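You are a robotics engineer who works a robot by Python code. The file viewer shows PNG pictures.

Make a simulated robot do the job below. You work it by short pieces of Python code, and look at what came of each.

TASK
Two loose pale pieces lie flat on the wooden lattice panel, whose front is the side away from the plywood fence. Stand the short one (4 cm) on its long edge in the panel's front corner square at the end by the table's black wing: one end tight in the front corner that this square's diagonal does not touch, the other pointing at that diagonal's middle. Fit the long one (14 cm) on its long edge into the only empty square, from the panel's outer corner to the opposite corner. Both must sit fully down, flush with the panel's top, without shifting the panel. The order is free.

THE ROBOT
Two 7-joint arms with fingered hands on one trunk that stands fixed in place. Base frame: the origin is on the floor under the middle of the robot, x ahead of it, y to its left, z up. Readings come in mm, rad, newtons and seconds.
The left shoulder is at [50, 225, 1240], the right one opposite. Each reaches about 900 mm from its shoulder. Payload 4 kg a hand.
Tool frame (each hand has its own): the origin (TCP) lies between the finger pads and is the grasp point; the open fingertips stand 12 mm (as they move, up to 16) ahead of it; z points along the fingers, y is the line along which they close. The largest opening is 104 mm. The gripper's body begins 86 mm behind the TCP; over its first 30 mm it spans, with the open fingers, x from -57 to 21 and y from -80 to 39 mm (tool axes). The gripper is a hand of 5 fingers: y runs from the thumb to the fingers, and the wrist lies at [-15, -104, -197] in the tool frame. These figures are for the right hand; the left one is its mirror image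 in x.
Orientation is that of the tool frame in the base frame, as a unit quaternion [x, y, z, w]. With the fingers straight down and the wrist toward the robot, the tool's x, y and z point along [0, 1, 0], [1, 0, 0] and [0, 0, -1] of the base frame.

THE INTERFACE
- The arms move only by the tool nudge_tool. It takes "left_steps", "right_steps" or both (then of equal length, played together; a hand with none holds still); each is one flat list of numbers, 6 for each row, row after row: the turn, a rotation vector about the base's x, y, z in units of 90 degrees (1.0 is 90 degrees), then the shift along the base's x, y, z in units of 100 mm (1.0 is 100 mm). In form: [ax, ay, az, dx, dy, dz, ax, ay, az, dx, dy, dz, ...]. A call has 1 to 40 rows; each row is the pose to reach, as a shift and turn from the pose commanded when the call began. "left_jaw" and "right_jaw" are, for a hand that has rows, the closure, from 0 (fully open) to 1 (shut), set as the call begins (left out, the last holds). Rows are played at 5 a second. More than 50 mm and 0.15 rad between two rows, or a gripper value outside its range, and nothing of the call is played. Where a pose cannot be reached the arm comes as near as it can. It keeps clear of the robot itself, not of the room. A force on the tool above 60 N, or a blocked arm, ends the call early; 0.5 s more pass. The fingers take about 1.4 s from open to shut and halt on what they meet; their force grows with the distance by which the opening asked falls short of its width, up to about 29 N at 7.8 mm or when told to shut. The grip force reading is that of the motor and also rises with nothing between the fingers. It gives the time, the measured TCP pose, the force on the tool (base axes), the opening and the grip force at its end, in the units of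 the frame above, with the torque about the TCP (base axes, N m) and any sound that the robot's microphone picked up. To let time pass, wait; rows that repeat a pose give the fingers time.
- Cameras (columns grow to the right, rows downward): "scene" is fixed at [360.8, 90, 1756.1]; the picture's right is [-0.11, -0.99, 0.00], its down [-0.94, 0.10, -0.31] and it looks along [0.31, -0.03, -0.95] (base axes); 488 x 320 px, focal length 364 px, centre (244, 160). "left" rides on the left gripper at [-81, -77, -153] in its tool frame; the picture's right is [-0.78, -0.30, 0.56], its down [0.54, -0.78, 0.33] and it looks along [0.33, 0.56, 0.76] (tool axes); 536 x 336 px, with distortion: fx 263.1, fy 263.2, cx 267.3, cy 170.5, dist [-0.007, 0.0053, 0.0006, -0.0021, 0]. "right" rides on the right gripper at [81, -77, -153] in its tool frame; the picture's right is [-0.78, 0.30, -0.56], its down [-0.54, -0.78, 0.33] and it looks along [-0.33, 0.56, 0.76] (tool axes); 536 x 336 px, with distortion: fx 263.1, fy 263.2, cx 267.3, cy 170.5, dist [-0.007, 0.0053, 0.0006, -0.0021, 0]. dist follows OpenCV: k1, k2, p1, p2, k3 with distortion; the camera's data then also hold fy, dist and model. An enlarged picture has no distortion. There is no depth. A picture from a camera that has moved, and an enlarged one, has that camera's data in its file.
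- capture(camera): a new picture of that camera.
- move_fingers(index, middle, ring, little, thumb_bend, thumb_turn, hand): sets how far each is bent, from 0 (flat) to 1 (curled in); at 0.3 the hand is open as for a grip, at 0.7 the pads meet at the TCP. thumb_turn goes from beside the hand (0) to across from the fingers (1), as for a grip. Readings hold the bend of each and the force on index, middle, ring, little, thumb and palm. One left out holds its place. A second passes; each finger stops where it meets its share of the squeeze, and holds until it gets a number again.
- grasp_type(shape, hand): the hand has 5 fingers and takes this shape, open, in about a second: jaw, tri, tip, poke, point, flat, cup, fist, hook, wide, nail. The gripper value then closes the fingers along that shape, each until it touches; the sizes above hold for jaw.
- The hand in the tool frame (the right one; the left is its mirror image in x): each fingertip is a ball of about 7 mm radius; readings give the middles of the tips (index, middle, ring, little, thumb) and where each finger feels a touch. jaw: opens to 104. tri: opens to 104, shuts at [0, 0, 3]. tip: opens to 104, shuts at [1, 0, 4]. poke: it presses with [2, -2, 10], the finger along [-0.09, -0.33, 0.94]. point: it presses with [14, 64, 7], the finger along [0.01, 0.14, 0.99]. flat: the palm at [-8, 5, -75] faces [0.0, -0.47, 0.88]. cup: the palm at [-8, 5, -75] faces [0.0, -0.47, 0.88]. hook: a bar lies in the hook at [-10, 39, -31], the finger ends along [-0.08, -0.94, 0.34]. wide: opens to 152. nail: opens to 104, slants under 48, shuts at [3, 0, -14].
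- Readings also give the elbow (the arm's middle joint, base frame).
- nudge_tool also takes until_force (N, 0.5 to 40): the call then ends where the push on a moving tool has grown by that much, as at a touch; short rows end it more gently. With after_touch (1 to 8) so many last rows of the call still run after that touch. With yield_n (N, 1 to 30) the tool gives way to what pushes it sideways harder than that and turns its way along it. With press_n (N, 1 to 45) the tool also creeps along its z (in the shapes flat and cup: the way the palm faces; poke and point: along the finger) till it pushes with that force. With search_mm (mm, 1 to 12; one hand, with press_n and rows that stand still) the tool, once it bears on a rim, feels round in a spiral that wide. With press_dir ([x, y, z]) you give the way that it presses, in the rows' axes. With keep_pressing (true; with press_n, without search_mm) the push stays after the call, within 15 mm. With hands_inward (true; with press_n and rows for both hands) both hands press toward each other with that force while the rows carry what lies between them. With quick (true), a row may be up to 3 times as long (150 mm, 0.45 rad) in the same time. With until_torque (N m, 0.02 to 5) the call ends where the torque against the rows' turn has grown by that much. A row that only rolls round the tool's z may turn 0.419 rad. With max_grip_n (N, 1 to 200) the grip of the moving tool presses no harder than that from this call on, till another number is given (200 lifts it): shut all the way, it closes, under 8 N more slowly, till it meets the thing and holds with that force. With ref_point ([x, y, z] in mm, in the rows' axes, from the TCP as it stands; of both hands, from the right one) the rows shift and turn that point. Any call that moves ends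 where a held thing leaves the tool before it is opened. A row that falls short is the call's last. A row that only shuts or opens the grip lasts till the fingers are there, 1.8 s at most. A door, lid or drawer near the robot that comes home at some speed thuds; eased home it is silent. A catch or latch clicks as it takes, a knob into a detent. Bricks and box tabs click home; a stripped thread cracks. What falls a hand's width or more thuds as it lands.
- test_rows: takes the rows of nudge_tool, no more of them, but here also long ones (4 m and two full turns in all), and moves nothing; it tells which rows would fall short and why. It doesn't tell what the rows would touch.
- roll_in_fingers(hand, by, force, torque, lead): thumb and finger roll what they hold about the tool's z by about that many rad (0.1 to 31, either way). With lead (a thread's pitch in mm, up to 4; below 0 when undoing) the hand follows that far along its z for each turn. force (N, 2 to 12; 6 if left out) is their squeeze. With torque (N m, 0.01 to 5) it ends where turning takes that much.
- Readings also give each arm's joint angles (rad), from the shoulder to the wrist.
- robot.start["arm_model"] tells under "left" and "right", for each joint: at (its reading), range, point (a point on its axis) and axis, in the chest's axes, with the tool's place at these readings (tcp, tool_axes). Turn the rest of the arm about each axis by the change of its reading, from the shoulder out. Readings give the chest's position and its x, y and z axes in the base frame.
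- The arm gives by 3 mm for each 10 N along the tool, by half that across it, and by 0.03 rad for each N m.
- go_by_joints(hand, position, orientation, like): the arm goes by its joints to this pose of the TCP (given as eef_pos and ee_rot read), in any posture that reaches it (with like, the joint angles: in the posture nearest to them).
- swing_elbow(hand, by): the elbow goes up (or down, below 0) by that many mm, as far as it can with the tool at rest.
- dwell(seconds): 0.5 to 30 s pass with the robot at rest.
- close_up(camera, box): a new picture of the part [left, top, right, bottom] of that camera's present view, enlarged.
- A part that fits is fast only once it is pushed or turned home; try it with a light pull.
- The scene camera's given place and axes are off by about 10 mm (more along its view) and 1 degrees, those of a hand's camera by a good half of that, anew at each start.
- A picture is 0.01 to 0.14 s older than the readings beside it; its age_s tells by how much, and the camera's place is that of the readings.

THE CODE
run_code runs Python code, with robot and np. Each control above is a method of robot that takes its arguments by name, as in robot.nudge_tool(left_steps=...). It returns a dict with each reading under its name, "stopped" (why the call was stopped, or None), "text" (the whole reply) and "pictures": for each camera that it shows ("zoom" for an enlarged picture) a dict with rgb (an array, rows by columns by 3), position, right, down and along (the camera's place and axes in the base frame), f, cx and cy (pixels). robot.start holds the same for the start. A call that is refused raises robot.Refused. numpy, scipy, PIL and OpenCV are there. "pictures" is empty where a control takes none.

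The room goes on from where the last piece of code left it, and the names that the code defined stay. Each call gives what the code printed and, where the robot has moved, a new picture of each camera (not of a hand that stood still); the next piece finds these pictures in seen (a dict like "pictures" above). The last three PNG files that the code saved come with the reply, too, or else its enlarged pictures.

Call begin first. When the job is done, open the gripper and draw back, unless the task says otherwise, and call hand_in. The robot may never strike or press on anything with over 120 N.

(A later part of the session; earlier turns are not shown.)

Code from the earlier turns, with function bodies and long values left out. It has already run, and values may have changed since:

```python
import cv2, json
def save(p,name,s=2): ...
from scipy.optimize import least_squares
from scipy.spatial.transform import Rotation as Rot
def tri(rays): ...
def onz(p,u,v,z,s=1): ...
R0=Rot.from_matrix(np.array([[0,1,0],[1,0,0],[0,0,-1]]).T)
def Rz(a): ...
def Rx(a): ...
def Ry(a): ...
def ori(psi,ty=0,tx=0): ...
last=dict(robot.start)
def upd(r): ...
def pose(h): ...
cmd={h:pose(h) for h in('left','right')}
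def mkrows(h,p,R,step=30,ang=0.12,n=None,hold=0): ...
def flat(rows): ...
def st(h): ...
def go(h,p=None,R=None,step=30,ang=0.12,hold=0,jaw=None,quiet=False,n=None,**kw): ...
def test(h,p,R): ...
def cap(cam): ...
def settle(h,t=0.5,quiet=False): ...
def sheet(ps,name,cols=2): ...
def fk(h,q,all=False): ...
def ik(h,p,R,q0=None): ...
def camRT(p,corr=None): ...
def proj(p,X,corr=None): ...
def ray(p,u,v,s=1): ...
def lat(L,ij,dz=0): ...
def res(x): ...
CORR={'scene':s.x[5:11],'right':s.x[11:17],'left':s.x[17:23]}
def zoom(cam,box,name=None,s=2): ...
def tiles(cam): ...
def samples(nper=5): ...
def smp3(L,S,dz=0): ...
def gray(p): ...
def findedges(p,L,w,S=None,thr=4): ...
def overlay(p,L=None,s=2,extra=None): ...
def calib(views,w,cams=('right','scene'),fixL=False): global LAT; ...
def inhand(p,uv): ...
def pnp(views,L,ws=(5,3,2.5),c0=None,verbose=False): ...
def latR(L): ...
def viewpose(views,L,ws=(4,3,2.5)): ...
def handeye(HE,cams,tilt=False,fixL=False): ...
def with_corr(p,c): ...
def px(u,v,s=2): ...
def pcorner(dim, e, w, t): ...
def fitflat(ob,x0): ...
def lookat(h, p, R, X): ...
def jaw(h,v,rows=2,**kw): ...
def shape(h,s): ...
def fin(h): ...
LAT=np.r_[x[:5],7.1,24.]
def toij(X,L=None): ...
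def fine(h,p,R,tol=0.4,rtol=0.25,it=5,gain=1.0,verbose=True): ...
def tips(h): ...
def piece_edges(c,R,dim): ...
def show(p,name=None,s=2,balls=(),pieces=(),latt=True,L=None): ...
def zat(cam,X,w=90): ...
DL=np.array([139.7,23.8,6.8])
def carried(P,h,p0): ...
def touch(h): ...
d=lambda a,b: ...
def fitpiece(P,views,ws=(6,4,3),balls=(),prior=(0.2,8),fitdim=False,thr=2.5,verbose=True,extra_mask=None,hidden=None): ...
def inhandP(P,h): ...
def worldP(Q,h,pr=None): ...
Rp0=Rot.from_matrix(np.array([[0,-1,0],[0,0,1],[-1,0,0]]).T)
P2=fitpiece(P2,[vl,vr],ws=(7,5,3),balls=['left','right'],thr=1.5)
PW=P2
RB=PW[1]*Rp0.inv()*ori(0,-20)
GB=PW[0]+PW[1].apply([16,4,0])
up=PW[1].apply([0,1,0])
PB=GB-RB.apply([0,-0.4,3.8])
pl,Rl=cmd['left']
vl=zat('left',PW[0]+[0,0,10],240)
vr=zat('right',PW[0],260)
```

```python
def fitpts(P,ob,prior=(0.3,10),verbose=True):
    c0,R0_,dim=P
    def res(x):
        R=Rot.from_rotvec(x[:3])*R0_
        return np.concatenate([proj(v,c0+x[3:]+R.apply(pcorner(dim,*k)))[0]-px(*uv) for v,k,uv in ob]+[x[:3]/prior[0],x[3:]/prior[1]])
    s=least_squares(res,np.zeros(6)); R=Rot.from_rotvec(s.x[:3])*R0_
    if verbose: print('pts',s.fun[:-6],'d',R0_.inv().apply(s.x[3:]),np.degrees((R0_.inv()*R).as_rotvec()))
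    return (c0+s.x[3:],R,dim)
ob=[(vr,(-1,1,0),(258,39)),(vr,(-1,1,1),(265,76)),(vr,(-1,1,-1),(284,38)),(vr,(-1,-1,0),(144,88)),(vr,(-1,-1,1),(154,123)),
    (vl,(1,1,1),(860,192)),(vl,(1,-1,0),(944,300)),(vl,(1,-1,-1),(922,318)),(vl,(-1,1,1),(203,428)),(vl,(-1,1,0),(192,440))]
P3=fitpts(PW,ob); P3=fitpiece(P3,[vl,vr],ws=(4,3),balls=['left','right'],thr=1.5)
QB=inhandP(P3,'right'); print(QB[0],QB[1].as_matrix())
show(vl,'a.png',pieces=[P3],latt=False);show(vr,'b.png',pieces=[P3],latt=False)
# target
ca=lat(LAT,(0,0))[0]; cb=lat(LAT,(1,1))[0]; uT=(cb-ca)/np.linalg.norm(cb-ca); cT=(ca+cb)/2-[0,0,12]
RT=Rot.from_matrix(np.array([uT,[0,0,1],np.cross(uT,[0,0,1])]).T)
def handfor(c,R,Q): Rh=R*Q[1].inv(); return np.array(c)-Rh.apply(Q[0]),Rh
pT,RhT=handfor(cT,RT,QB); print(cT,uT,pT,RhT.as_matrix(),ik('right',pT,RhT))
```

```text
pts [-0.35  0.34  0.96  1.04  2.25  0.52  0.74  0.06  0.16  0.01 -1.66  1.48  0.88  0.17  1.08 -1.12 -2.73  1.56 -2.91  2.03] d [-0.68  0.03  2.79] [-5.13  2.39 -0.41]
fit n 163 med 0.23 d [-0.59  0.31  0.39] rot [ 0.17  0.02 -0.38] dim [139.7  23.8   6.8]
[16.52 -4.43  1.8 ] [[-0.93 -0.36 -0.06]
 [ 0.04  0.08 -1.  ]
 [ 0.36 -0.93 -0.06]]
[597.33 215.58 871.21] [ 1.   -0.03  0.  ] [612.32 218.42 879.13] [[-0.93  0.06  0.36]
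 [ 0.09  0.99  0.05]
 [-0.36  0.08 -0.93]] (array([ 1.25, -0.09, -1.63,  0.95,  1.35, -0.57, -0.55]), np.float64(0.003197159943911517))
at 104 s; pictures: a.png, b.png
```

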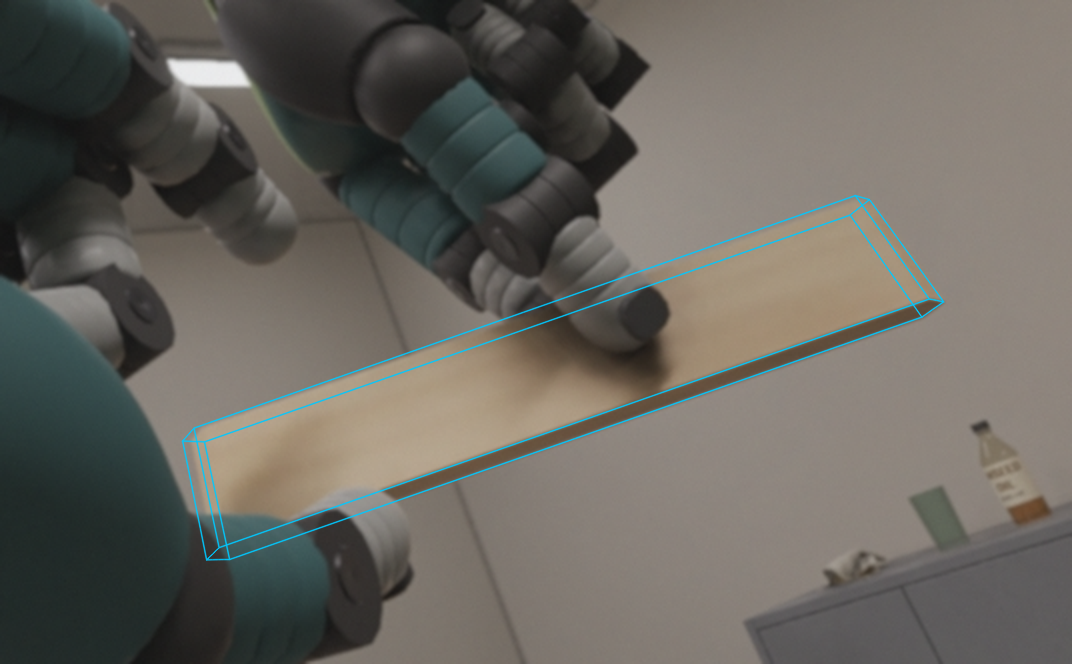

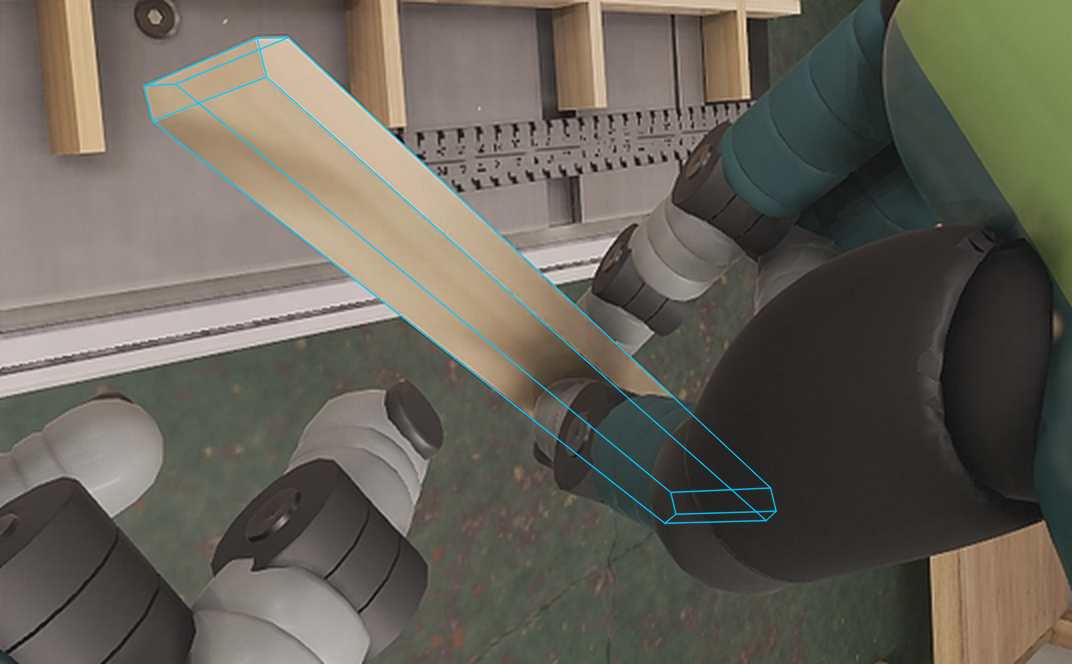

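```python
pl,Rl=cmd['left']
print(test('left',[470,330,1100],Rl).split('\n')[0])
go('left',[470,330,1100],Rl)
print(test('left',[600,450,1060],ori(-45)).split('\n')[0])
go('left',[600,450,1060],ori(-45)); print(last['left_joint angles'],last['left_elbow'])
print(test('right',pT+[0,0,100],RhT).split('\n')[0])
go('right',pT+[0,0,100],RhT,step=15,ang=.08); print(last['right_joint angles'],last['right_elbow'])
print(test('right',pT,RhT).split('\n')[0])
go('right',pT+[0,0,45],RhT,step=10,hold=2); settle('right'); fin('right')
show(cap('right'),'a.png',pieces=[worldP(QB,'right')])
```

```text
every row is in reach
left t 105.7 pos [ 470.3  331.5 1101.3] err [0.3 1.5 1.3] rerr [ 0.04  0.15 -0.29] F [-0.2, -0.8, -0.2] open 41.7 ff [0.1, 0.0, 0.0, 0.0, 0.0, 0.0] stop None
every row is in reach
left t 108.8 pos [ 601.4  450.7 1061.2] err [1.4 0.7 1.2] rerr [-0.06 -0.15  0.03] F [0.8, 0.1, 0.2] open 41.7 ff [0.2, 0.0, 0.1, 0.0, 0.1, 0.0] stop None
[-0.958, 2.115, 0.618, 1.237, -0.56, 0.897, 2.089] [213.8, 519.2, 1337.1]
every row is in reach
right t 113.3 pos [612.4 218.6 980. ] err [0.08 0.18 0.87] rerr [-0.22  0.1   0.31] F [-0.2, 0.7, -0.4] open 1.1 ff [9.8, 0.1, 0.0, 0.0, 9.7, 0.0] stop None
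[1.431, -0.051, -1.602, 1.087, 1.412, -0.686, -0.454] [395.2, -191.3, 1188.5]
every row is in reach
right t 115.0 pos [611.9 218.6 923. ] err [-0.42  0.18 -1.13] rerr [-0.07  0.1   0.11] F [0.6, -1.0, -0.3] open 1.1 ff [9.8, 0.1, 0.1, 0.0, 9.7, 0.0] stop None
right t 115.5 pos [612.  218.6 923.1] err [-0.32  0.18 -1.03] rerr [-0.07  0.1   0.11] F [0.3, 0.0, 0.5] open 1.1 ff [9.7, 0.1, 0.1, 0.1, 9.7, 0.0] stop None
tip open 1.1 bend [0.69, 1.0, 1.0, 1.0, 0.68, 1.0] tips [[3.0, 6.9, 5.3], [-9.5, -3.4, -58.2], [-25.0, -5.3, -65.7], [-36.8, -4.8, -71.5], [1.7, -9.0, 3.7]] f [9.7, 0.1, 0.1, 0.1, 9.7, 0.0] 10.0
at 116 s; pictures: scene, right, left, a.png
```

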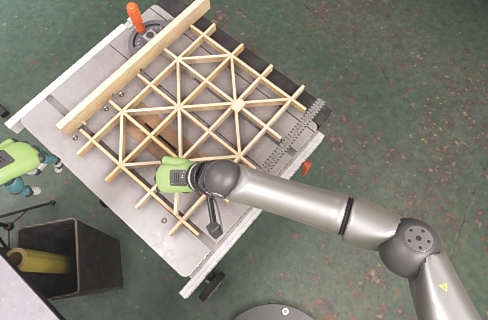

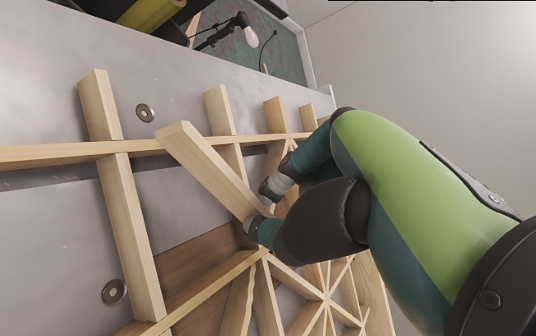

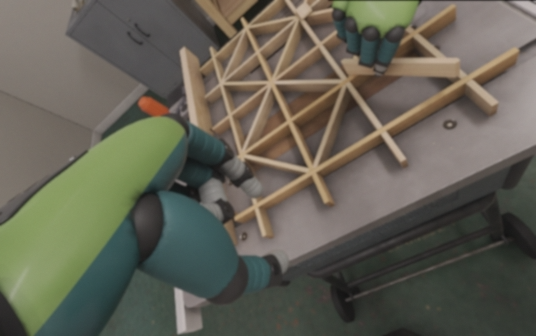

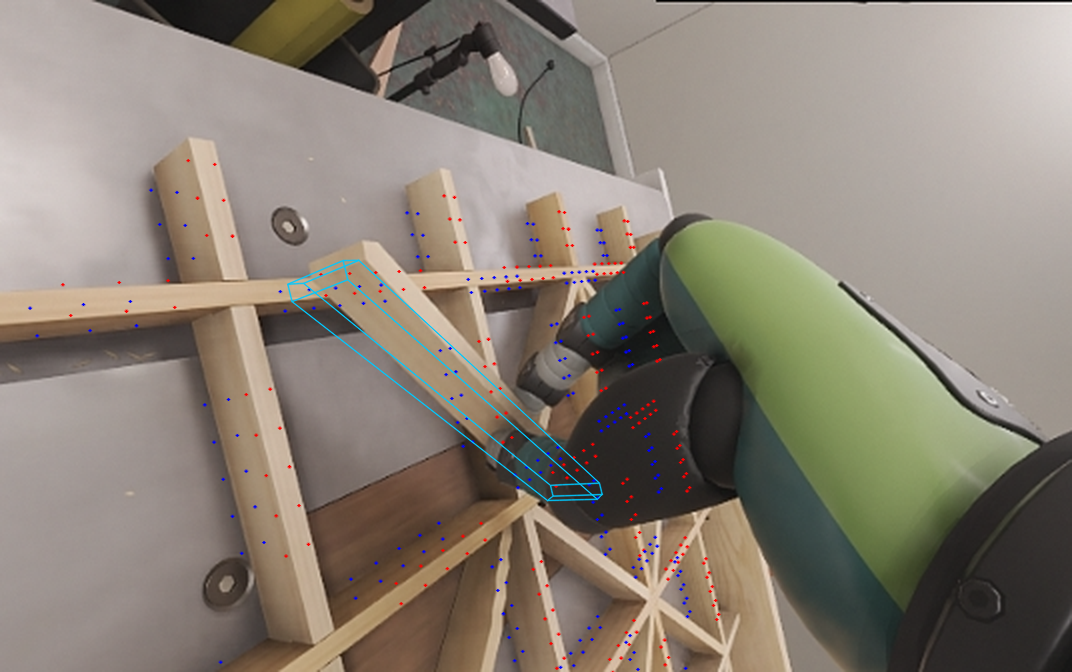

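```python
go('left',[520,520,1150],ori(-45))
q,e=ik('left',[520,520,1170],ori(-30),[0.9,0.9,-0.7,1.8,1.2,-1.3,0]); print(q,e)
r=upd(robot.go_by_joints(hand='left',position=[520,520,1170],orientation=[float(a) for a in ori(-30).as_quat()],like=[float(a) for a in q])); cmd['left']=pose('left'); st('left'); print(last['left_joint angles'],last['left_elbow'])
def campos(h,p,R): return np.array(p)+R.apply([81 if h=='right' else -81,-77,-153])
for p,R in(([760,260,960],ori(-90,0,0)),([780,250,960],ori(-100,-10,0)),([760,290,970],ori(-100,-15,10)),([780,270,960],ori(-80,0,10)),([790,260,950],ori(-60,0,0))):
    print(campos('left',p,R),lookat('left',p,R,cb),lookat('left',p,R,ca),ik('left',p,R))
```

```text
left t 117.0 pos [ 520.3  520.1 1150.3] err [0.3 0.1 0.3] rerr [-0.12 -0.3   0.03] F [-0.1, -0.5, 0.1] open 41.7 ff [0.0, 0.0, 0.0, 0.1, 0.0, 0.1] stop None
[ 0.96  1.21 -0.3   1.41  1.53 -1.63 -0.46] 0.00010780200710148147
left t 122.1 pos [ 520.6  519.3 1171.3] err [0. 0. 0.] rerr [0. 0. 0.] F [-0.6, 0.5, -0.1] open 41.7 ff [0.1, 0.0, 0.1, 0.1, 0.0, 0.1] stop None
[1.025, 1.265, -0.435, 1.408, 1.6, -1.569, -0.464] [157.8, 557.3, 1197.0]
[ 679.  337. 1113.] (array([372.33, 143.71]), np.float64(241.66227984988194)) (array([565.26,  28.87]), np.float64(189.70844472477404)) (array([ 1.43,  0.24, -1.05,  0.12,  1.71, -1.44, -1.75]), np.float64(41.219853960138614))
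[ 740.98  335.07 1124.74] (array([369.57, 146.03]), np.float64(259.4192432697647)) (array([508.6 ,  49.71]), np.float64(242.94746459538302)) (array([ 1.43,  0.2 , -0.89,  0.12,  1.48, -1.51, -1.79]), np.float64(86.48650557040094))
[ 733.32  344.73 1149.42] (array([313.86, 128.01]), np.float64(295.1789235752027)) (array([426.13,  47.07]), np.float64(289.48234207170617)) (array([ 1.47,  0.21, -1.11,  0.12,  1.5 , -1.58, -1.78]), np.float64(81.71430112841283))
[ 691.68  304.45 1124.05] (array([397.76, 118.88]), np.float64(228.38851714423225)) (array([644.89,  14.61]), np.float64(167.14093561563595)) (array([ 1.45,  0.2 , -1.05,  0.12,  1.53, -1.32, -1.56]), np.float64(42.70167570197115))
[ 681.35  286.18 1103.  ] (array([465.74, 174.3 ]), np.float64(185.24170979017157)) (array([966.86, 157.98]), np.float64(98.94525823881423)) (array([ 1.4 ,  0.23, -0.88,  0.12,  1.53, -1.17, -1.33]), np.float64(25.898990547187733))
at 122 s; pictures: scene, left
```

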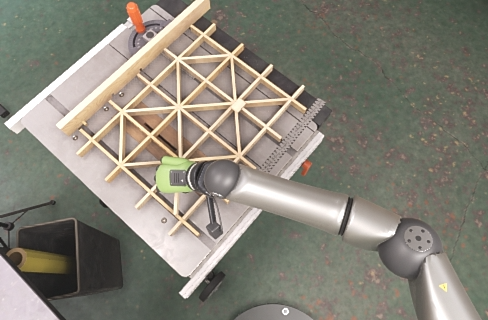

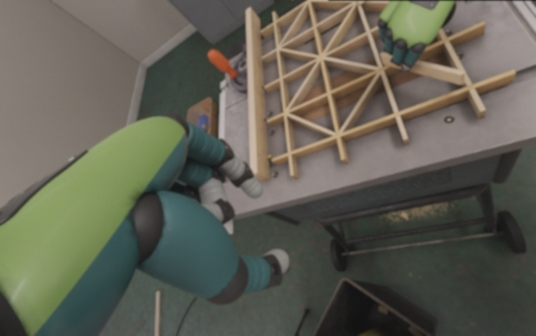

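```python
HP=np.array([[0,25,4,10],[0,-25,3,10],[0,45,-15,11],[0,55,-50,13],[-20,35,-28,11],[-45,35,-42,11],[-45,50,-65,13],[-15,20,-85,40],[5,-40,-60,22],[-15,-30,-115,42],[-15,-70,-153,45],[-15,-104,-197,55],[81,-77,-153,28],[45,-75,-153,15]],float)
def handpts(h,p,R):
    a=HP.copy()
    if h=='left': a[:,0]*=-1
    return np.array(p)+R.apply(a[:,:3]),a[:,3]
def clear2(pl,Rl,pr,Rr):
    A,ra=handpts('left',pl,Rl);B,rb=handpts('right',pr,Rr)
    return (np.linalg.norm(A[:,None]-B[None],axis=2)-ra[:,None]-rb[None]).min()
def lowest(h,p,R):
    A,ra=handpts(h,p,R); return (A[:,2]-ra).min()
rng=np.random.default_rng(0); out=[]
for k in range(40000):
    R=ori(rng.uniform(-130,0),rng.uniform(-30,50),rng.uniform(-45,30)); cp=np.array([rng.uniform(640,740),rng.uniform(280,400),rng.uniform(1000,1120)])
    p=cp-R.apply([-81,-77,-153]); w=p+R.apply([15,-104,-197])
    if np.linalg.norm(w-[50,225,1240])>662: continue
    uv,d=lookat('left',p,R,cb)
    if not(310<uv[0]<490 and 50<uv[1]<290): continue
    if lowest('left',p,R)<935: continue
    cl=min(clear2(p,R,pT+[0,0,z],RhT) for z in(0,45))
    if cl<45: continue
    out.append((np.linalg.norm(cp-cb)-0.5*cp[0],p,R,cp,uv,cl))
out.sort(key=lambda a:a[0]); print(len(out))
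for o in out[:8]: print(o[1],(R0.inv()*o[2]).as_rotvec(degrees=True),o[3],o[4],round(o[5]),ik('left',o[1],o[2]),lookat('left',o[1],o[2],ca)[0])
```

```text
15
[763.45 191.53 999.63] [-37.37  27.87 108.17] [ 644.44  321.71 1068.85] [456.15  94.88] 48 (array([ 1.22,  0.37, -0.73,  0.64,  1.62, -1.34, -2.19]), np.float64(0.0021237200399503815)) [ 643.6  -310.38]
[ 750.61  156.85 1002.54] [-30.19  30.95 120.17] [ 652.77  289.05 1096.6 ] [462.79 109.26] 49 (array([ 1.28,  0.29, -0.77,  0.64,  1.48, -1.45, -2.19]), np.float64(0.0045037122252350415)) [ 568.72 -212.42]
[761.2  218.97 970.5 ] [-15.65  42.45 115.2 ] [ 640.61  311.15 1083.91] [350.26  78.33] 48 (array([ 1.29,  0.4 , -1.05,  0.75,  1.46, -1.28, -2.04]), np.float64(0.0016574567807665862)) [ 435.54 -235.36]
[ 785.5   203.98 1005.17] [-21.49  38.92 103.41] [ 646.76  291.62 1099.88] [444.94  54.87] 50 (array([ 1.35,  0.39, -1.08,  0.7 ,  1.59, -1.16, -1.92]), np.float64(0.0017167191524323508)) [ 714.73 -401.28]
[ 783.72  205.78 1013.52] [-26.81  37.24 103.15] [ 645.15  303.75 1097.76] [455.85  54.09] 55 (array([ 1.31,  0.41, -0.98,  0.73,  1.6 , -1.18, -1.98]), np.float64(0.0015797930546070256)) [ 722.8  -412.45]
[774.25 305.5  973.49] [-1.63 14.27 49.35] [ 644.34  281.52 1109.31] [479.65 115.16] 52 (array([ 1.27,  0.43, -0.84,  0.64,  1.22, -1.13, -0.93]), np.float64(0.0013635822040459775)) [1135.98   87.18]
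[763.71 327.25 961.6 ] [ 1.75  5.19 35.72] [ 654.09  292.21 1112.12] [488.51 138.12] 63 (array([ 1.25,  0.46, -0.82,  0.6 ,  1.22, -1.13, -0.7 ]), np.float64(0.0013983537156831032)) [1037.64  256.76]
[ 777.16  166.99 1026.99] [-28.17  35.72 113.58] [ 659.71  284.53 1118.04] [486.64  66.94] 67 (array([ 1.34,  0.29, -0.83,  0.6 ,  1.48, -1.35, -2.12]), np.float64(0.0033083519165812625)) [ 663.33 -317.5 ]
at 122 s; pictures: none, as the robot has not moved
```

```python
pv,Rv=np.array([680,370,945.]),ori(-80,5,-18)
print(campos('left',pv,Rv),lookat('left',pv,Rv,cb),lookat('left',pv,Rv,ca),ik('left',pv,Rv),lowest('left',pv,Rv),clear2(pv,Rv,pT,RhT),clear2(pv,Rv,pT+[0,0,45],RhT))
print(test('left',pv+[-20,20,70],Rv).split('\n')[0])
go('left',pv+[-20,20,70],Rv)
print(test('left',pv,Rv).split('\n')[0])
go('left',pv,Rv,step=15,hold=2); settle('left')
show(cap('left'),'a.png',pieces=[worldP(QB,'right')])
save(zoom('right',[90,90,310,290]),'b.png')
```

```text
[ 569.16  472.83 1059.19] (array([307.79, 126.97]), np.float64(322.4487415797598)) (array([439.24,  41.02]), np.float64(243.78664090501533)) (array([ 1.3 ,  0.5 , -0.76,  0.12,  1.81, -1.61, -1.92]), np.float64(5.577142809029911)) 924.4616603372292 64.31062560613833 60.14944882824878
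every row is in reach
left t 124.3 pos [ 658.4  390.5 1014.1] err [-1.6  0.5 -0.9] rerr [-0.37  0.16  0.05] F [-0.6, 0.5, -0.5] open 41.7 ff [0.0, 0.0, 0.0, 0.1, 0.0, 0.0] stop None
left hand would fall short: row 2 (row 2: the arm is stretched; short by 25.0 mm and 0.0 rad; no clear posture reaches the last pose from here; it does with the tool turned by [0.419, -0.279, 0.14] rad about the base axes)
left t 125.5 pos [670.3 377.8 966.2] err [-9.7  7.8 21.2] rerr [-0.16  0.21  0.29] F [-0.4, 0.8, 0.0] open 41.7 ff [0.0, 0.1, 0.0, 0.0, 0.0, 0.0] stop None
left t 126.0 pos [670.5 377.5 966.4] err [-9.5  7.5 21.4] rerr [-0.17  0.32  0.27] F [0.4, 0.0, -0.3] open 41.7 ff [0.1, 0.0, 0.1, 0.0, 0.0, 0.1] stop None
at 126 s; pictures: scene, left, a.png, b.png
```

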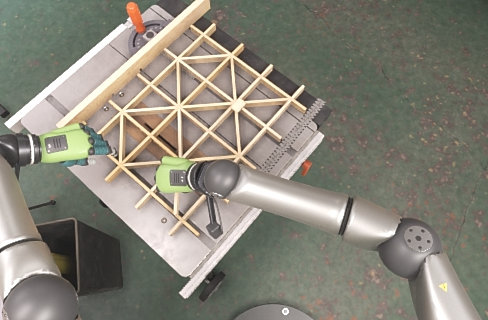

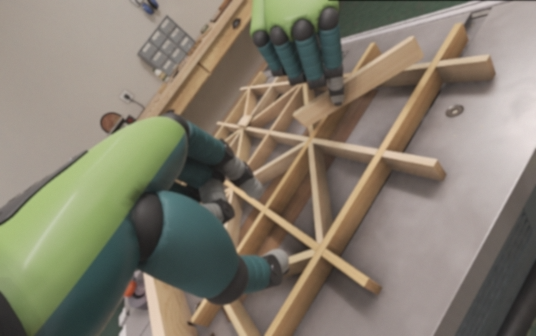

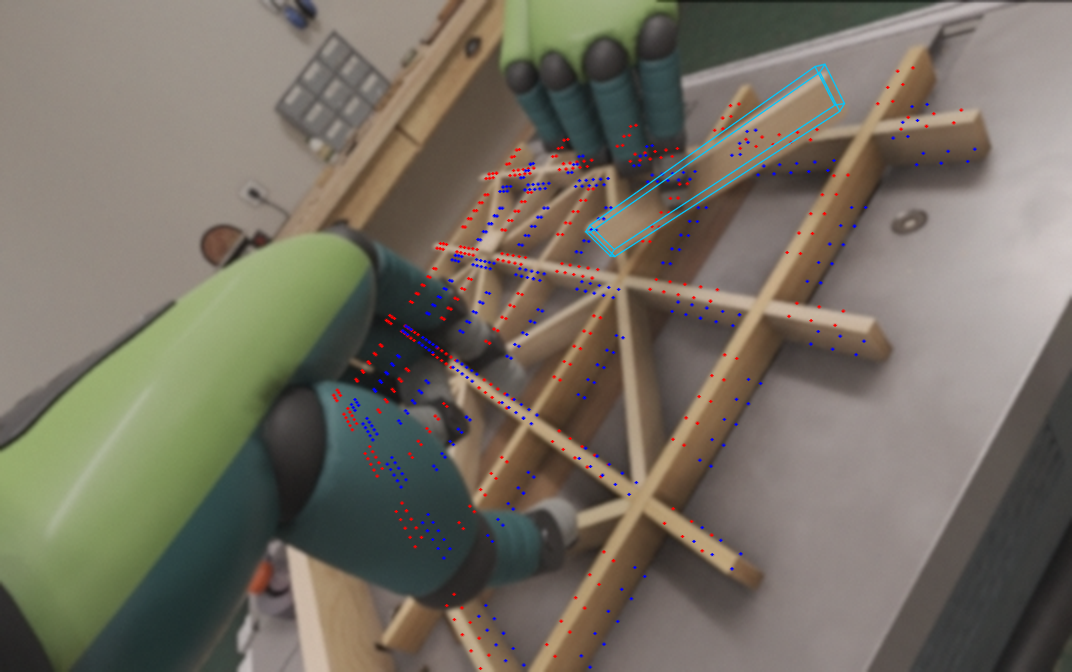

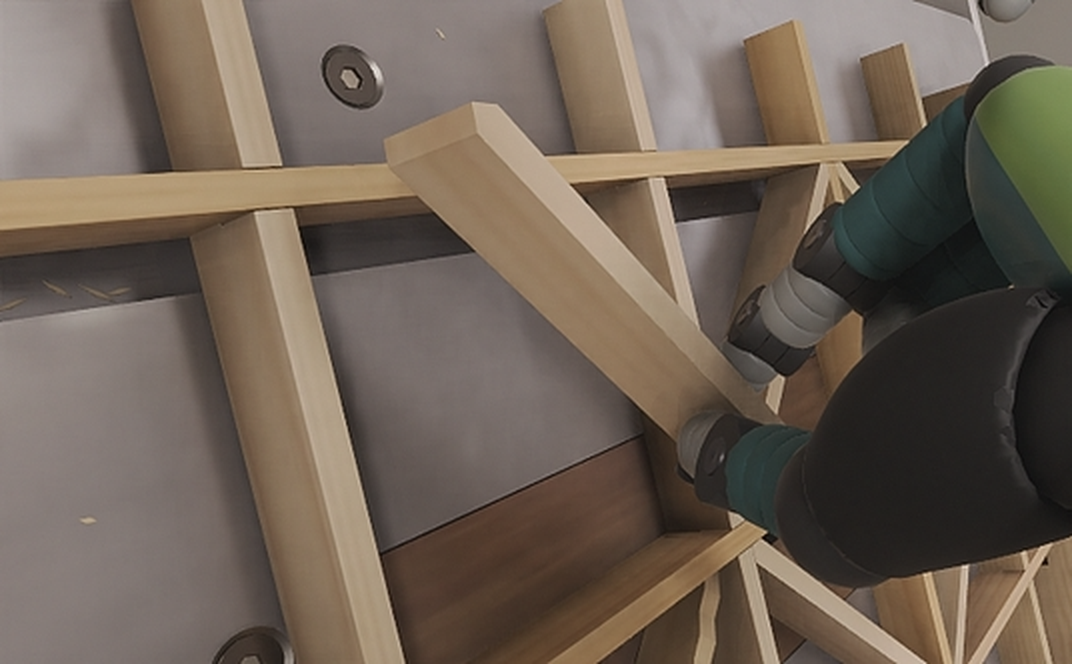

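```python
def locked(cam,boxes,extra=()):
    base=cap(cam); zs=[zoom(cam,b) for b in boxes]
    c0,_,_,_=pnp([base],LAT,(4,3)); c,m,n,cov=pnp([base]+zs,LAT,(4,3,2.5),c0=c0)
    return [with_corr(z,c) for z in zs+[zoom(cam,b) for b in extra]],(c,m,n,np.sqrt(np.diag(cov))[3:]*.3)
def boxat(cam,X,w,p=None):
    p=cap(cam) if p is None else p; u,v=proj(p,X)[0]; H,W=p['rgb'].shape[:2]; hh=w*H/W
    u=np.clip(u,w/2,W-w/2); v=np.clip(v,hh/2,H-hh/2); return np.round([u-w/2,v-hh/2,u+w/2,v+hh/2])
def report(P):
    f=lambda k: (RT.inv().apply(P[0]+P[1].apply(pcorner(P[2],*k))-(ca+cb)/2))[[0,2,1]]*[1,-1,1]
    print('near bottom',f((-1,-1,0)),'near top',f((-1,1,0)),'far bottom',f((1,-1,0)),'far top',f((1,1,0)),'rot(roll,yaw,pitch)',np.degrees((RT.inv()*P[1]).as_rotvec()))
def measure(P,ws=(8,5,3),name=True):
    pr,pl=cap('right'),cap('left'); en=P[0]+P[1].apply([-62,0,0]); ef=P[0]+P[1].apply([62,0,0])
    R_,ir=locked('right',[[0,0,268,168],[0,168,268,336],boxat('right',P[0]+P[1].apply([-35,0,0]),220,pr)],[boxat('right',en,100,pr)])
    L_,il=locked('left',[[268,0,536,168],[268,168,536,336],boxat('left',P[0],200,pl)],[boxat('left',ef,80,pl),boxat('left',en,80,pl)])
    print('cams',np.degrees(ir[0][:3]-CORR['right'][:3]),ir[0][3:]-CORR['right'][3:],round(ir[1],2),ir[2],ir[3],'|',np.degrees(il[0][:3]-CORR['left'][:3]),il[0][3:]-CORR['left'][3:],round(il[1],2),il[2],il[3])
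    V=[R_[2],L_[2],R_[3],L_[3],L_[4]]
    if ws:
        P=fitpiece(P,V[:2],ws=ws,balls=['right'],thr=1.5); P=fitpiece(P,V,ws=(4,3),balls=['right'],thr=1.5); report(P)
    if name: shows(V,P)
    return P,V
def shows(V,P):
    sheet([show(V[0],pieces=[P],s=1,latt=False),show(V[1],pieces=[P],s=1,latt=False),show(V[3],pieces=[P],s=1,latt=False),show(V[4],pieces=[P],s=1,latt=False)],'a.png')
    show(V[2],'b.png',pieces=[P]); 
P=worldP(QB,'right'); gp=tips('right')[[0,4]].mean(0); dR=Rz(-4.5); P=(gp+dR.apply(P[0]-gp),dR*P[1],DL)
P,V=measure(P,ws=(14,10,6,4,3))
```

```text
cams [ 0.08 -0.03  0.02] [-0.96 -0.47 -1.08] 0.16 110 [0.31 0.24 0.11] | [ 0.01  0.08 -0.01] [ 1.01 -0.56  0.44] 0.18 307 [0.12 0.11 0.1 ]
fit n 185 med 0.25 d [-0.27 -0.12 -1.72] rot [ 1.4   0.04 -0.32] dim [139.7  23.8   6.8]
fit n 319 med 0.31 d [-0.02 -0.05  0.05] rot [-0.07 -0.08 -0.02] dim [139.7  23.8   6.8]
near bottom [-70.38   8.82  20.46] near top [-70.24   8.28  44.26] far bottom [68.9  -1.97 19.4 ] far top [69.04 -2.51 43.19] rot(roll,yaw,pitch) [ 1.28 -4.43 -0.39]
at 126 s; pictures: a.png, b.png
```

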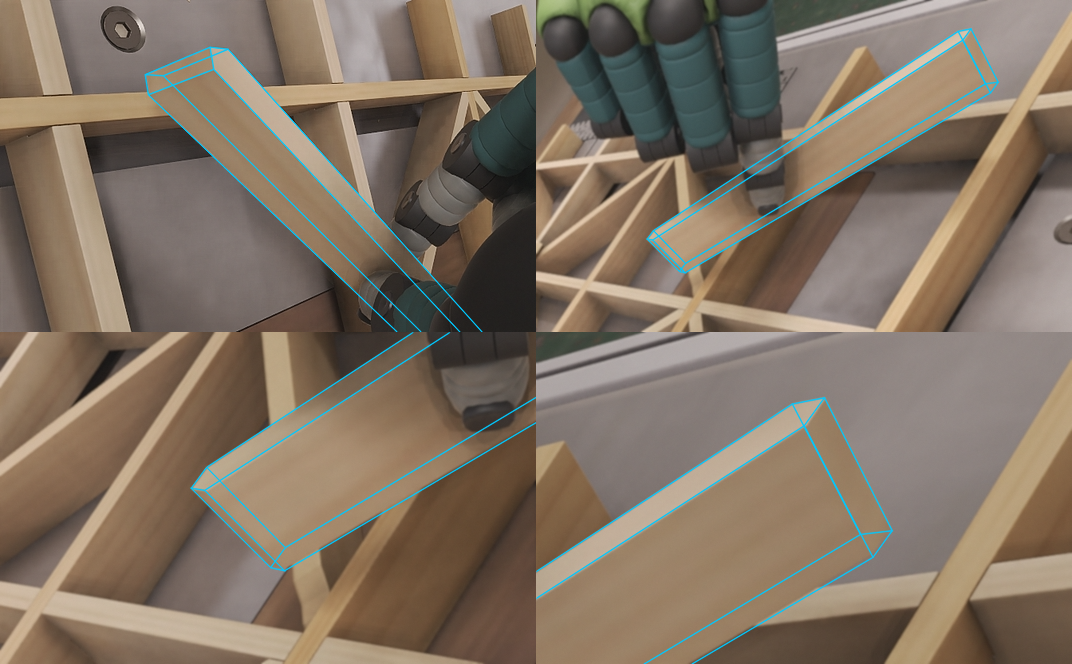

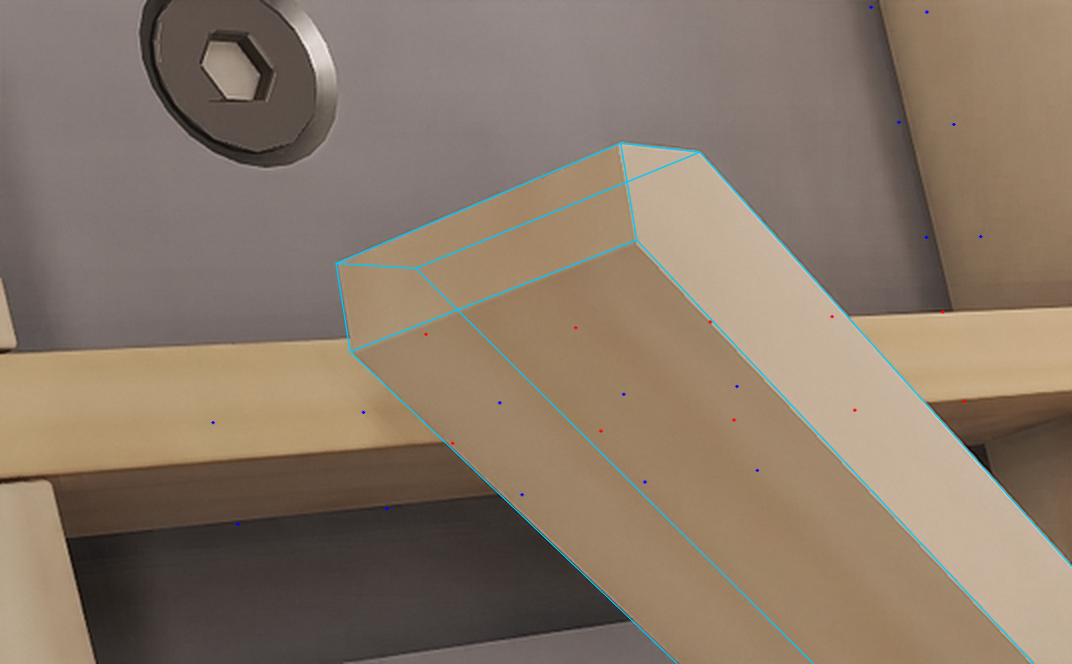

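```python
mid=(ca+cb)/2
def target(far,pitch,yaw=0,roll=0):
    # far: (u,v,z) of far bottom ridge point; pitch>0 : near end higher
    R=RT*Ry(yaw)*Rz(-pitch)*Rx(roll)
    X=mid+uT*far[0]+np.cross([0,0,1],uT)*far[1]+np.array([0,0,far[2]])
    return (X-R.apply(pcorner(DL,1,-1,0)),R,DL)
def movepiece(P,Pt,h='right',step=3,ang=0.02,hold=2,**kw):
    dR=Pt[1]*P[1].inv(); pm,Rm=pose(h)
    pn=Pt[0]+dR.apply(pm-P[0]); p0=pose(h)
    r=go(h,cmd[h][0]+(pn-pm),dR*cmd[h][1],step=step,ang=ang,hold=hold,**kw)
    return carried(P,h,p0)
Pt=target((68,0,6),2.5); report(Pt)
P=movepiece(P,Pt); settle('right'); report(P); P,V=measure(P); fin('right')
```

```text
near bottom [-71.57  -0.    12.09] near top [-70.53  -0.    35.87] far bottom [68.  0.  6.] far top [69.04 -0.   29.78] rot(roll,yaw,pitch) [ 0.   0.  -2.5]
right t 127.5 pos [612.6 216.8 912.4] err [ 0.73  0.17 -0.25] rerr [-0.26 -0.08  0.03] F [-0.4, -0.3, 0.3] open 1.1 ff [9.7, 0.0, 0.0, 0.0, 9.7, 0.1] stop None
right t 128.0 pos [612.6 216.8 912.4] err [ 0.73  0.17 -0.25] rerr [-0.26 -0.08  0.03] F [-0.3, 0.3, -0.5] open 1.1 ff [9.7, 0.0, 0.0, 0.0, 9.8, 0.0] stop None
near bottom [-70.46  -0.11  12.61] near top [-69.5   -0.04  36.39] far bottom [69.12 -0.33  6.95] far top [70.09 -0.26 30.73] rot(roll,yaw,pitch) [-0.18 -0.09 -2.32]
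cams [ 0.12  0.06 -0.04] [-1.69 -1.39 -0.59] 0.2 111 [0.24 0.25 0.11] | [ 0.02  0.08 -0.01] [ 1.03 -0.48  0.53] 0.17 279 [0.12 0.12 0.1 ]
fit n 191 med 0.24 d [-1.15 -0.43 -0.43] rot [0.41 0.04 0.05] dim [139.7  23.8   6.8]
fit n 339 med 0.31 d [-0.01 -0.08  0.04] rot [-0.21 -0.1  -0.03] dim [139.7  23.8   6.8]
near bottom [-71.64   0.39  12.12] near top [-70.68   0.38  35.9 ] far bottom [67.95  0.03  6.5 ] far top [68.91  0.02 30.28] rot(roll,yaw,pitch) [ 0.01 -0.15 -2.31]
tip open 1.1 bend [0.69, 1.0, 1.0, 1.0, 0.68, 1.0] tips [[3.0, 6.9, 5.3], [-9.5, -3.4, -58.2], [-25.0, -5.3, -65.7], [-36.8, -4.8, -71.5], [1.7, -9.0, 3.7]] f [9.7, 0.0, 0.0, 0.0, 9.8, 0.0] 9.7
at 128 s; pictures: scene, right, a.png, b.png
```

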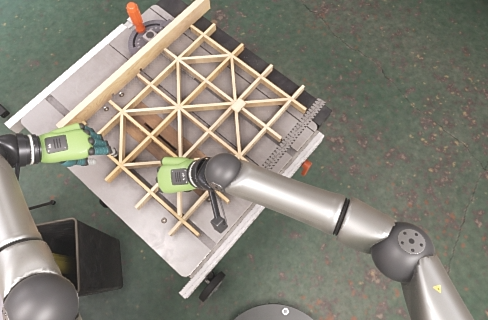

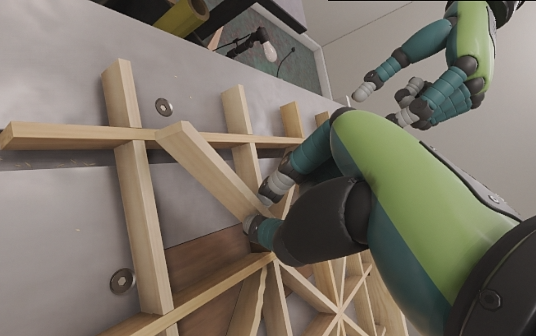

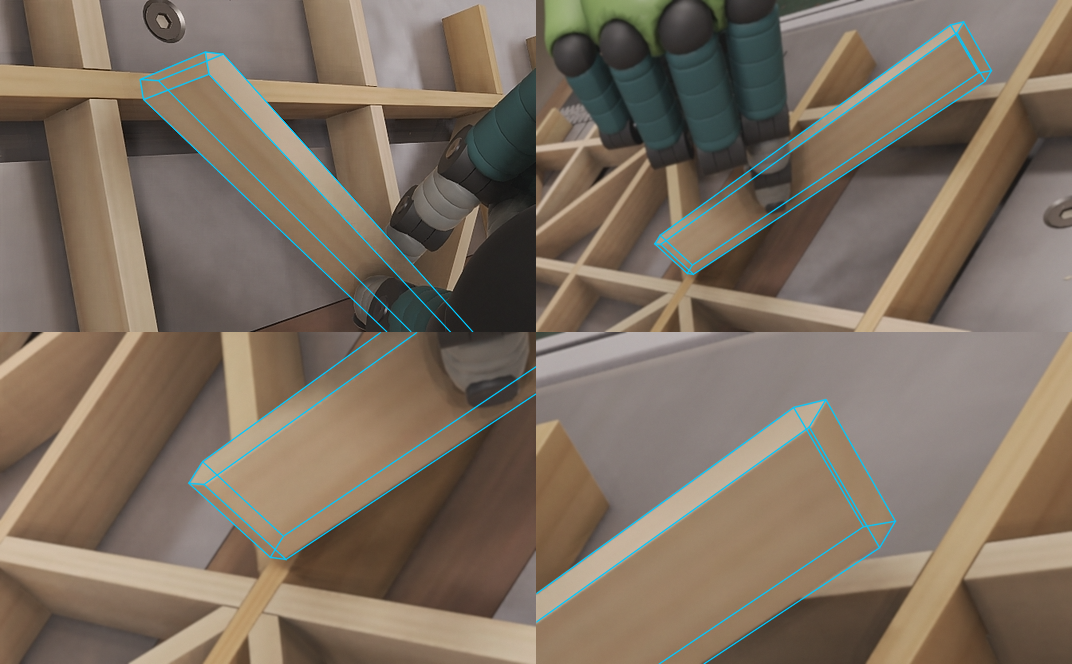

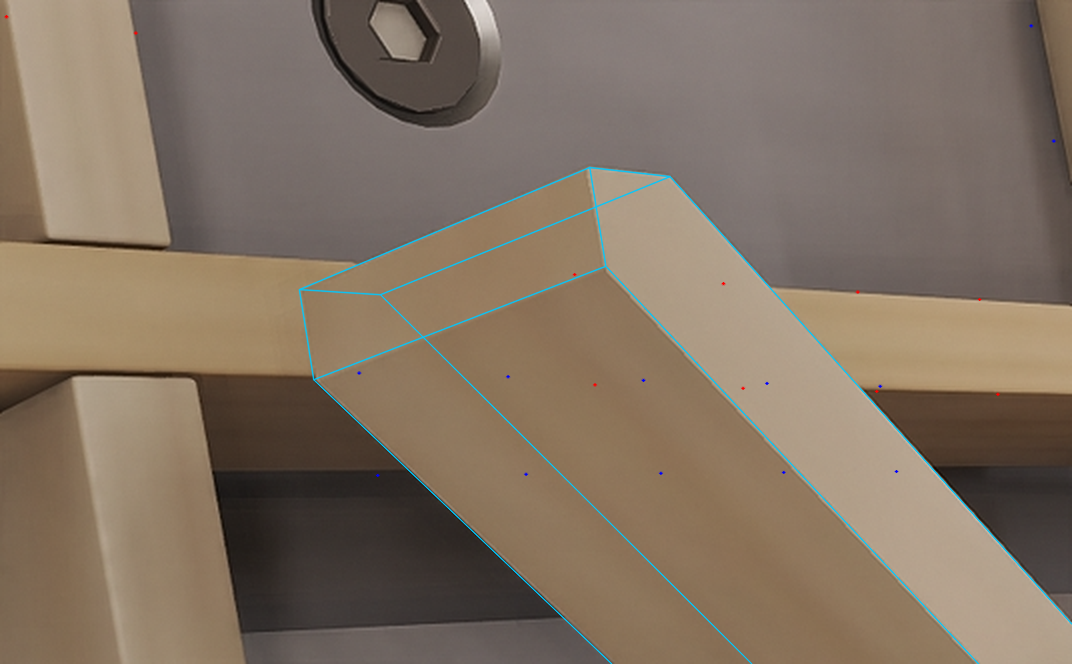

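```python
def movepiece(P,Pt,h='right',step=2,ang=0.02,hold=2,**kw):
    dR=Pt[1]*P[1].inv(); pm,Rm=pose(h)
    pn=Pt[0]+dR.apply(pm-P[0])
    r=go(h,cmd[h][0]+(pn-pm),dR*cmd[h][1],step=step,ang=ang,hold=hold,**kw)
    return Pt
P=movepiece(P,target((68,0,-3.0),2.4)); settle('right'); P,V=measure(P,ws=(5,4,3)); fin('right')
```

```text
right t 129.5 pos [613.8 216.5 903.3] err [1.85 0.03 0.07] rerr [-0.25 -0.17 -0.12] F [-0.1, 0.0, 0.8] open 1.1 ff [9.6, 0.1, 0.1, 0.0, 9.7, 0.1] stop None
right t 130.0 pos [613.8 216.4 903.4] err [ 1.85 -0.07  0.17] rerr [-0.25 -0.17 -0.12] F [0.1, 1.1, 0.2] open 1.1 ff [9.6, 0.1, 0.0, 0.0, 9.8, 0.0] stop None
cams [ 0.25 -0.82  0.17] [ 3.91  0.4  -2.78] 0.16 112 [0.43 0.26 0.21] | [ 0.02  0.07 -0.  ] [ 1.1  -0.51  0.51] 0.18 302 [0.12 0.11 0.1 ]
fit n 191 med 0.3 d [ 1.06 -0.08  0.29] rot [-0.97 -0.21 -0.03] dim [139.7  23.8   6.8]
fit n 313 med 0.24 d [-0.13  0.04 -0.02] rot [-0.63 -0.06  0.02] dim [139.7  23.8   6.8]
near bottom [-70.65  -0.28   2.8 ] near top [-69.65   0.39  26.56] far bottom [68.92 -0.93 -3.08] far top [69.93 -0.27 20.69] rot(roll,yaw,pitch) [-1.6  -0.24 -2.41]
tip open 1.1 bend [0.69, 1.0, 1.0, 1.0, 0.68, 1.0] tips [[3.0, 6.9, 5.3], [-9.5, -3.4, -58.2], [-25.0, -5.3, -65.7], [-36.8, -4.8, -71.5], [1.7, -9.0, 3.7]] f [9.6, 0.1, 0.0, 0.0, 9.8, 0.0] 10.2
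at 130 s; pictures: scene, right, a.png, b.png
```

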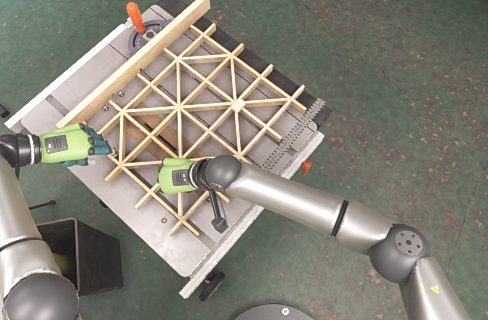

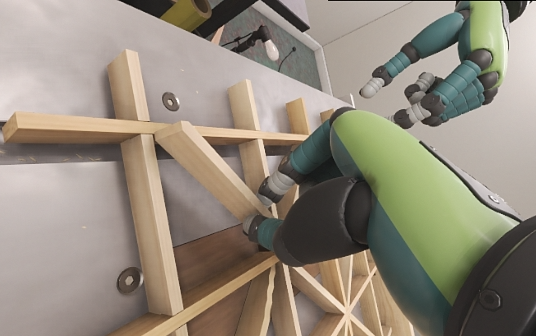

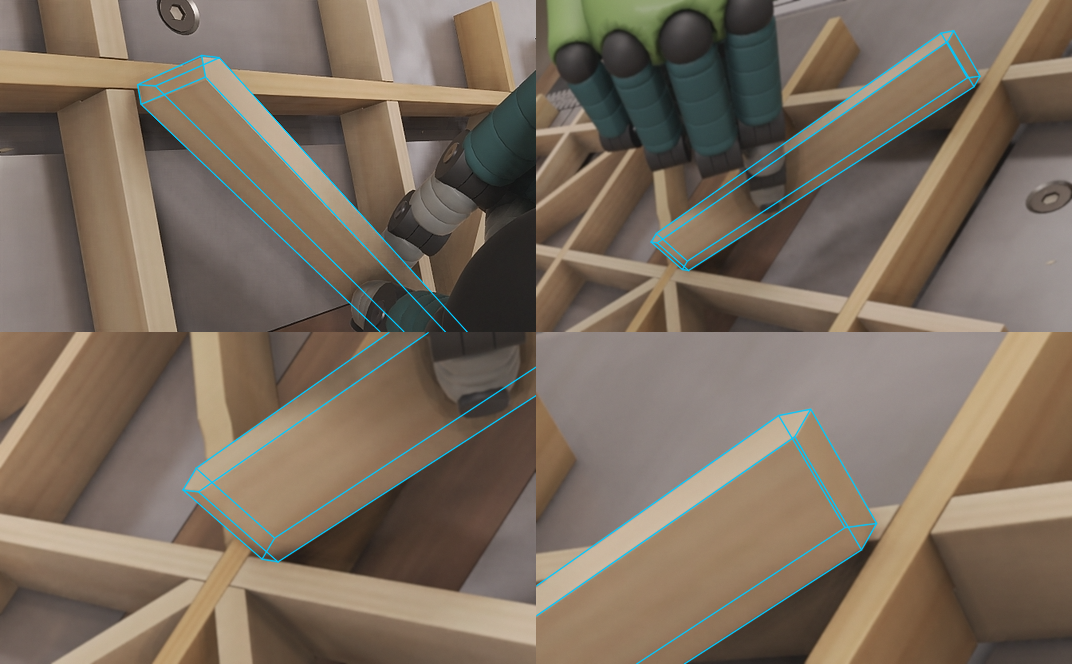

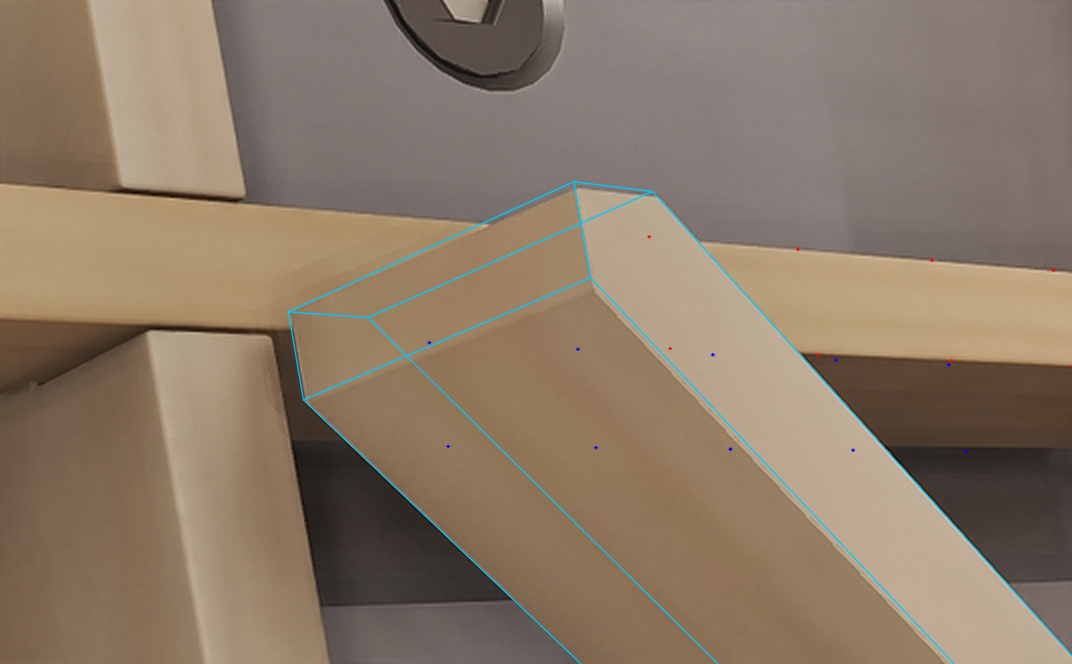

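```python
def samples2():
    S=[]; fr=np.linspace(.07,.93,14)
    def near_diag(i,j,di,dj):
        # node with diagonals: (i+j) even
        a=(i if dj else j); k=round(a); ni,nj=(k,j) if dj else (i,k)
        return (ni+nj)%2==0 and abs(a-k)<.16 and (ni,nj)!=(0,0)
    hor=[.08,.15,.22,.29,.36,.42]
    for j in range(4):
        for i in list(np.concatenate([k+fr for k in range(4)]))+[-a for a in hor]+[4+a for a in hor]:
            for sg in(-1,1):
                if not near_diag(i,j,0,sg): S.append((i,j,0,sg))
    for i in range(5):
        for j in list(np.concatenate([k+fr for k in range(3)]))+[-a for a in hor]:
            for sg in(-1,1):
                if not near_diag(i,j,sg,0): S.append((i,j,sg,0))
    return np.array(S,float)
SM2=samples2()
def pnp2(views,P=None,ws=(5,3,2),c0=None,S=None,L=None):
    L=LAT if L is None else L; S=SM2 if S is None else S
    cam=views[0]['cam']; keep=CORR[cam].copy(); c=keep.copy() if c0 is None else c0.copy()
    for w in ws:
        CORR[cam]=c; E=[]
        for p in views:
            e=findedges(p,L,w*(p['f']/520)**.7,S,thr=3)
            if P is not None and len(e):
                hull=cv2.convexHull(proj(p,np.array([a for ed in piece_edges(*P) for a in ed])).astype(np.float32))
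                e=e[[cv2.pointPolygonTest(hull,(float(a),float(b)),True)<-6 for a,b in e[:,4:6]]]
            E.append(e)
        CORR[cam]=keep
        def res(x): return np.concatenate([((proj(p,smp3(L,e[:,:4]),x)-e[:,4:6])*e[:,6:8]).sum(1) for p,e in zip(views,E) if len(e)])
        def full(x):
            r=res(x); sc=max(.4,w/4); return np.r_[np.sign(r)*sc*np.sqrt(np.log1p((r/sc)**2)),(x-keep)/np.r_[[.004]*3,[1.5]*3]*.6]
        s=least_squares(full,c,x_scale='jac'); c=s.x
    return c,np.median(abs(res(c))),len(s.fun),np.linalg.inv(s.jac.T@s.jac)
def locked(cam,boxes,extra=(),P=None):
    base=cap(cam); zs=[zoom(cam,b) for b in boxes]
    c0,_,_,_=pnp2([base],P,(7,5)); c,m,n,cov=pnp2([base]+zs,P,(4,3,2),c0=c0)
    return [with_corr(z,c) for z in zs+[zoom(cam,b) for b in extra]],(c,m,n,np.sqrt(np.diag(cov))[3:]*.3)
def measure(P,ws=(6,4,3),name=True,hidden=None):
    pr,pl=cap('right'),cap('left'); en=P[0]+P[1].apply([-62,0,0]); ef=P[0]+P[1].apply([62,0,0])
    R_,ir=locked('right',[[0,0,268,168],[0,168,268,336],boxat('right',P[0]+P[1].apply([-35,0,0]),220,pr)],[boxat('right',en,100,pr)],P)
    L_,il=locked('left',[[268,0,536,168],[268,168,536,336],boxat('left',P[0],200,pl)],[boxat('left',ef,80,pl),boxat('left',en,80,pl)],P)
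    print('cams',np.degrees(ir[0][:3]-CORR['right'][:3]),ir[0][3:]-CORR['right'][3:],round(ir[1],2),ir[2],ir[3],'|',np.degrees(il[0][:3]-CORR['left'][:3]),il[0][3:]-CORR['left'][3:],round(il[1],2),il[2],il[3])
    V=[R_[2],L_[2],R_[3],L_[3],L_[4]]
    if ws:
        P=fitpiece(P,V[:2],ws=ws,balls=['right'],thr=1.5,hidden=hid); P=fitpiece(P,V,ws=(4,3),balls=['right'],thr=1.5,hidden=hid); report(P)
    if name: shows(V,P)
    return P,V
def hid(o,X):
    # is X hidden by a lattice bar, seen from o
    if X[2]>LAT[2]: return False
    Y=o+(X-o)*(LAT[2]-o[2])/(X[2]-o[2]); a,b=toij(X)[:2],toij(Y)[:2]; m=(LAT[5]/2+.6)/LAT[4]
    return bool(np.any(np.floor(a)!=np.floor(b)) or np.any(abs(b-np.round(b))<m))
P,V=measure(target((68,0,-3.0),2.4))
```

```text
cams [0.09 0.03 0.03] [ 0.42 -0.68 -0.91] 0.2 252 [0.11 0.12 0.05] | [ 0.01  0.06 -0.  ] [ 1.15 -0.53  0.58] 0.19 661 [0.07 0.06 0.06]
fit n 188 med 0.24 d [ 0.87 -0.03  0.14] rot [ 0.22 -0.01  0.16] dim [139.7  23.8   6.8]
fit n 323 med 0.38 d [ 0.01 -0.09  0.07] rot [-0.24 -0.12 -0.04] dim [139.7  23.8   6.8]
near bottom [-70.68  -0.06   2.54] near top [-69.74  -0.05  26.32] far bottom [68.91 -0.38 -3.01] far top [69.85 -0.37 20.77] rot(roll,yaw,pitch) [-0.03 -0.13 -2.28]
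at 130 s; pictures: a.png, b.png
```

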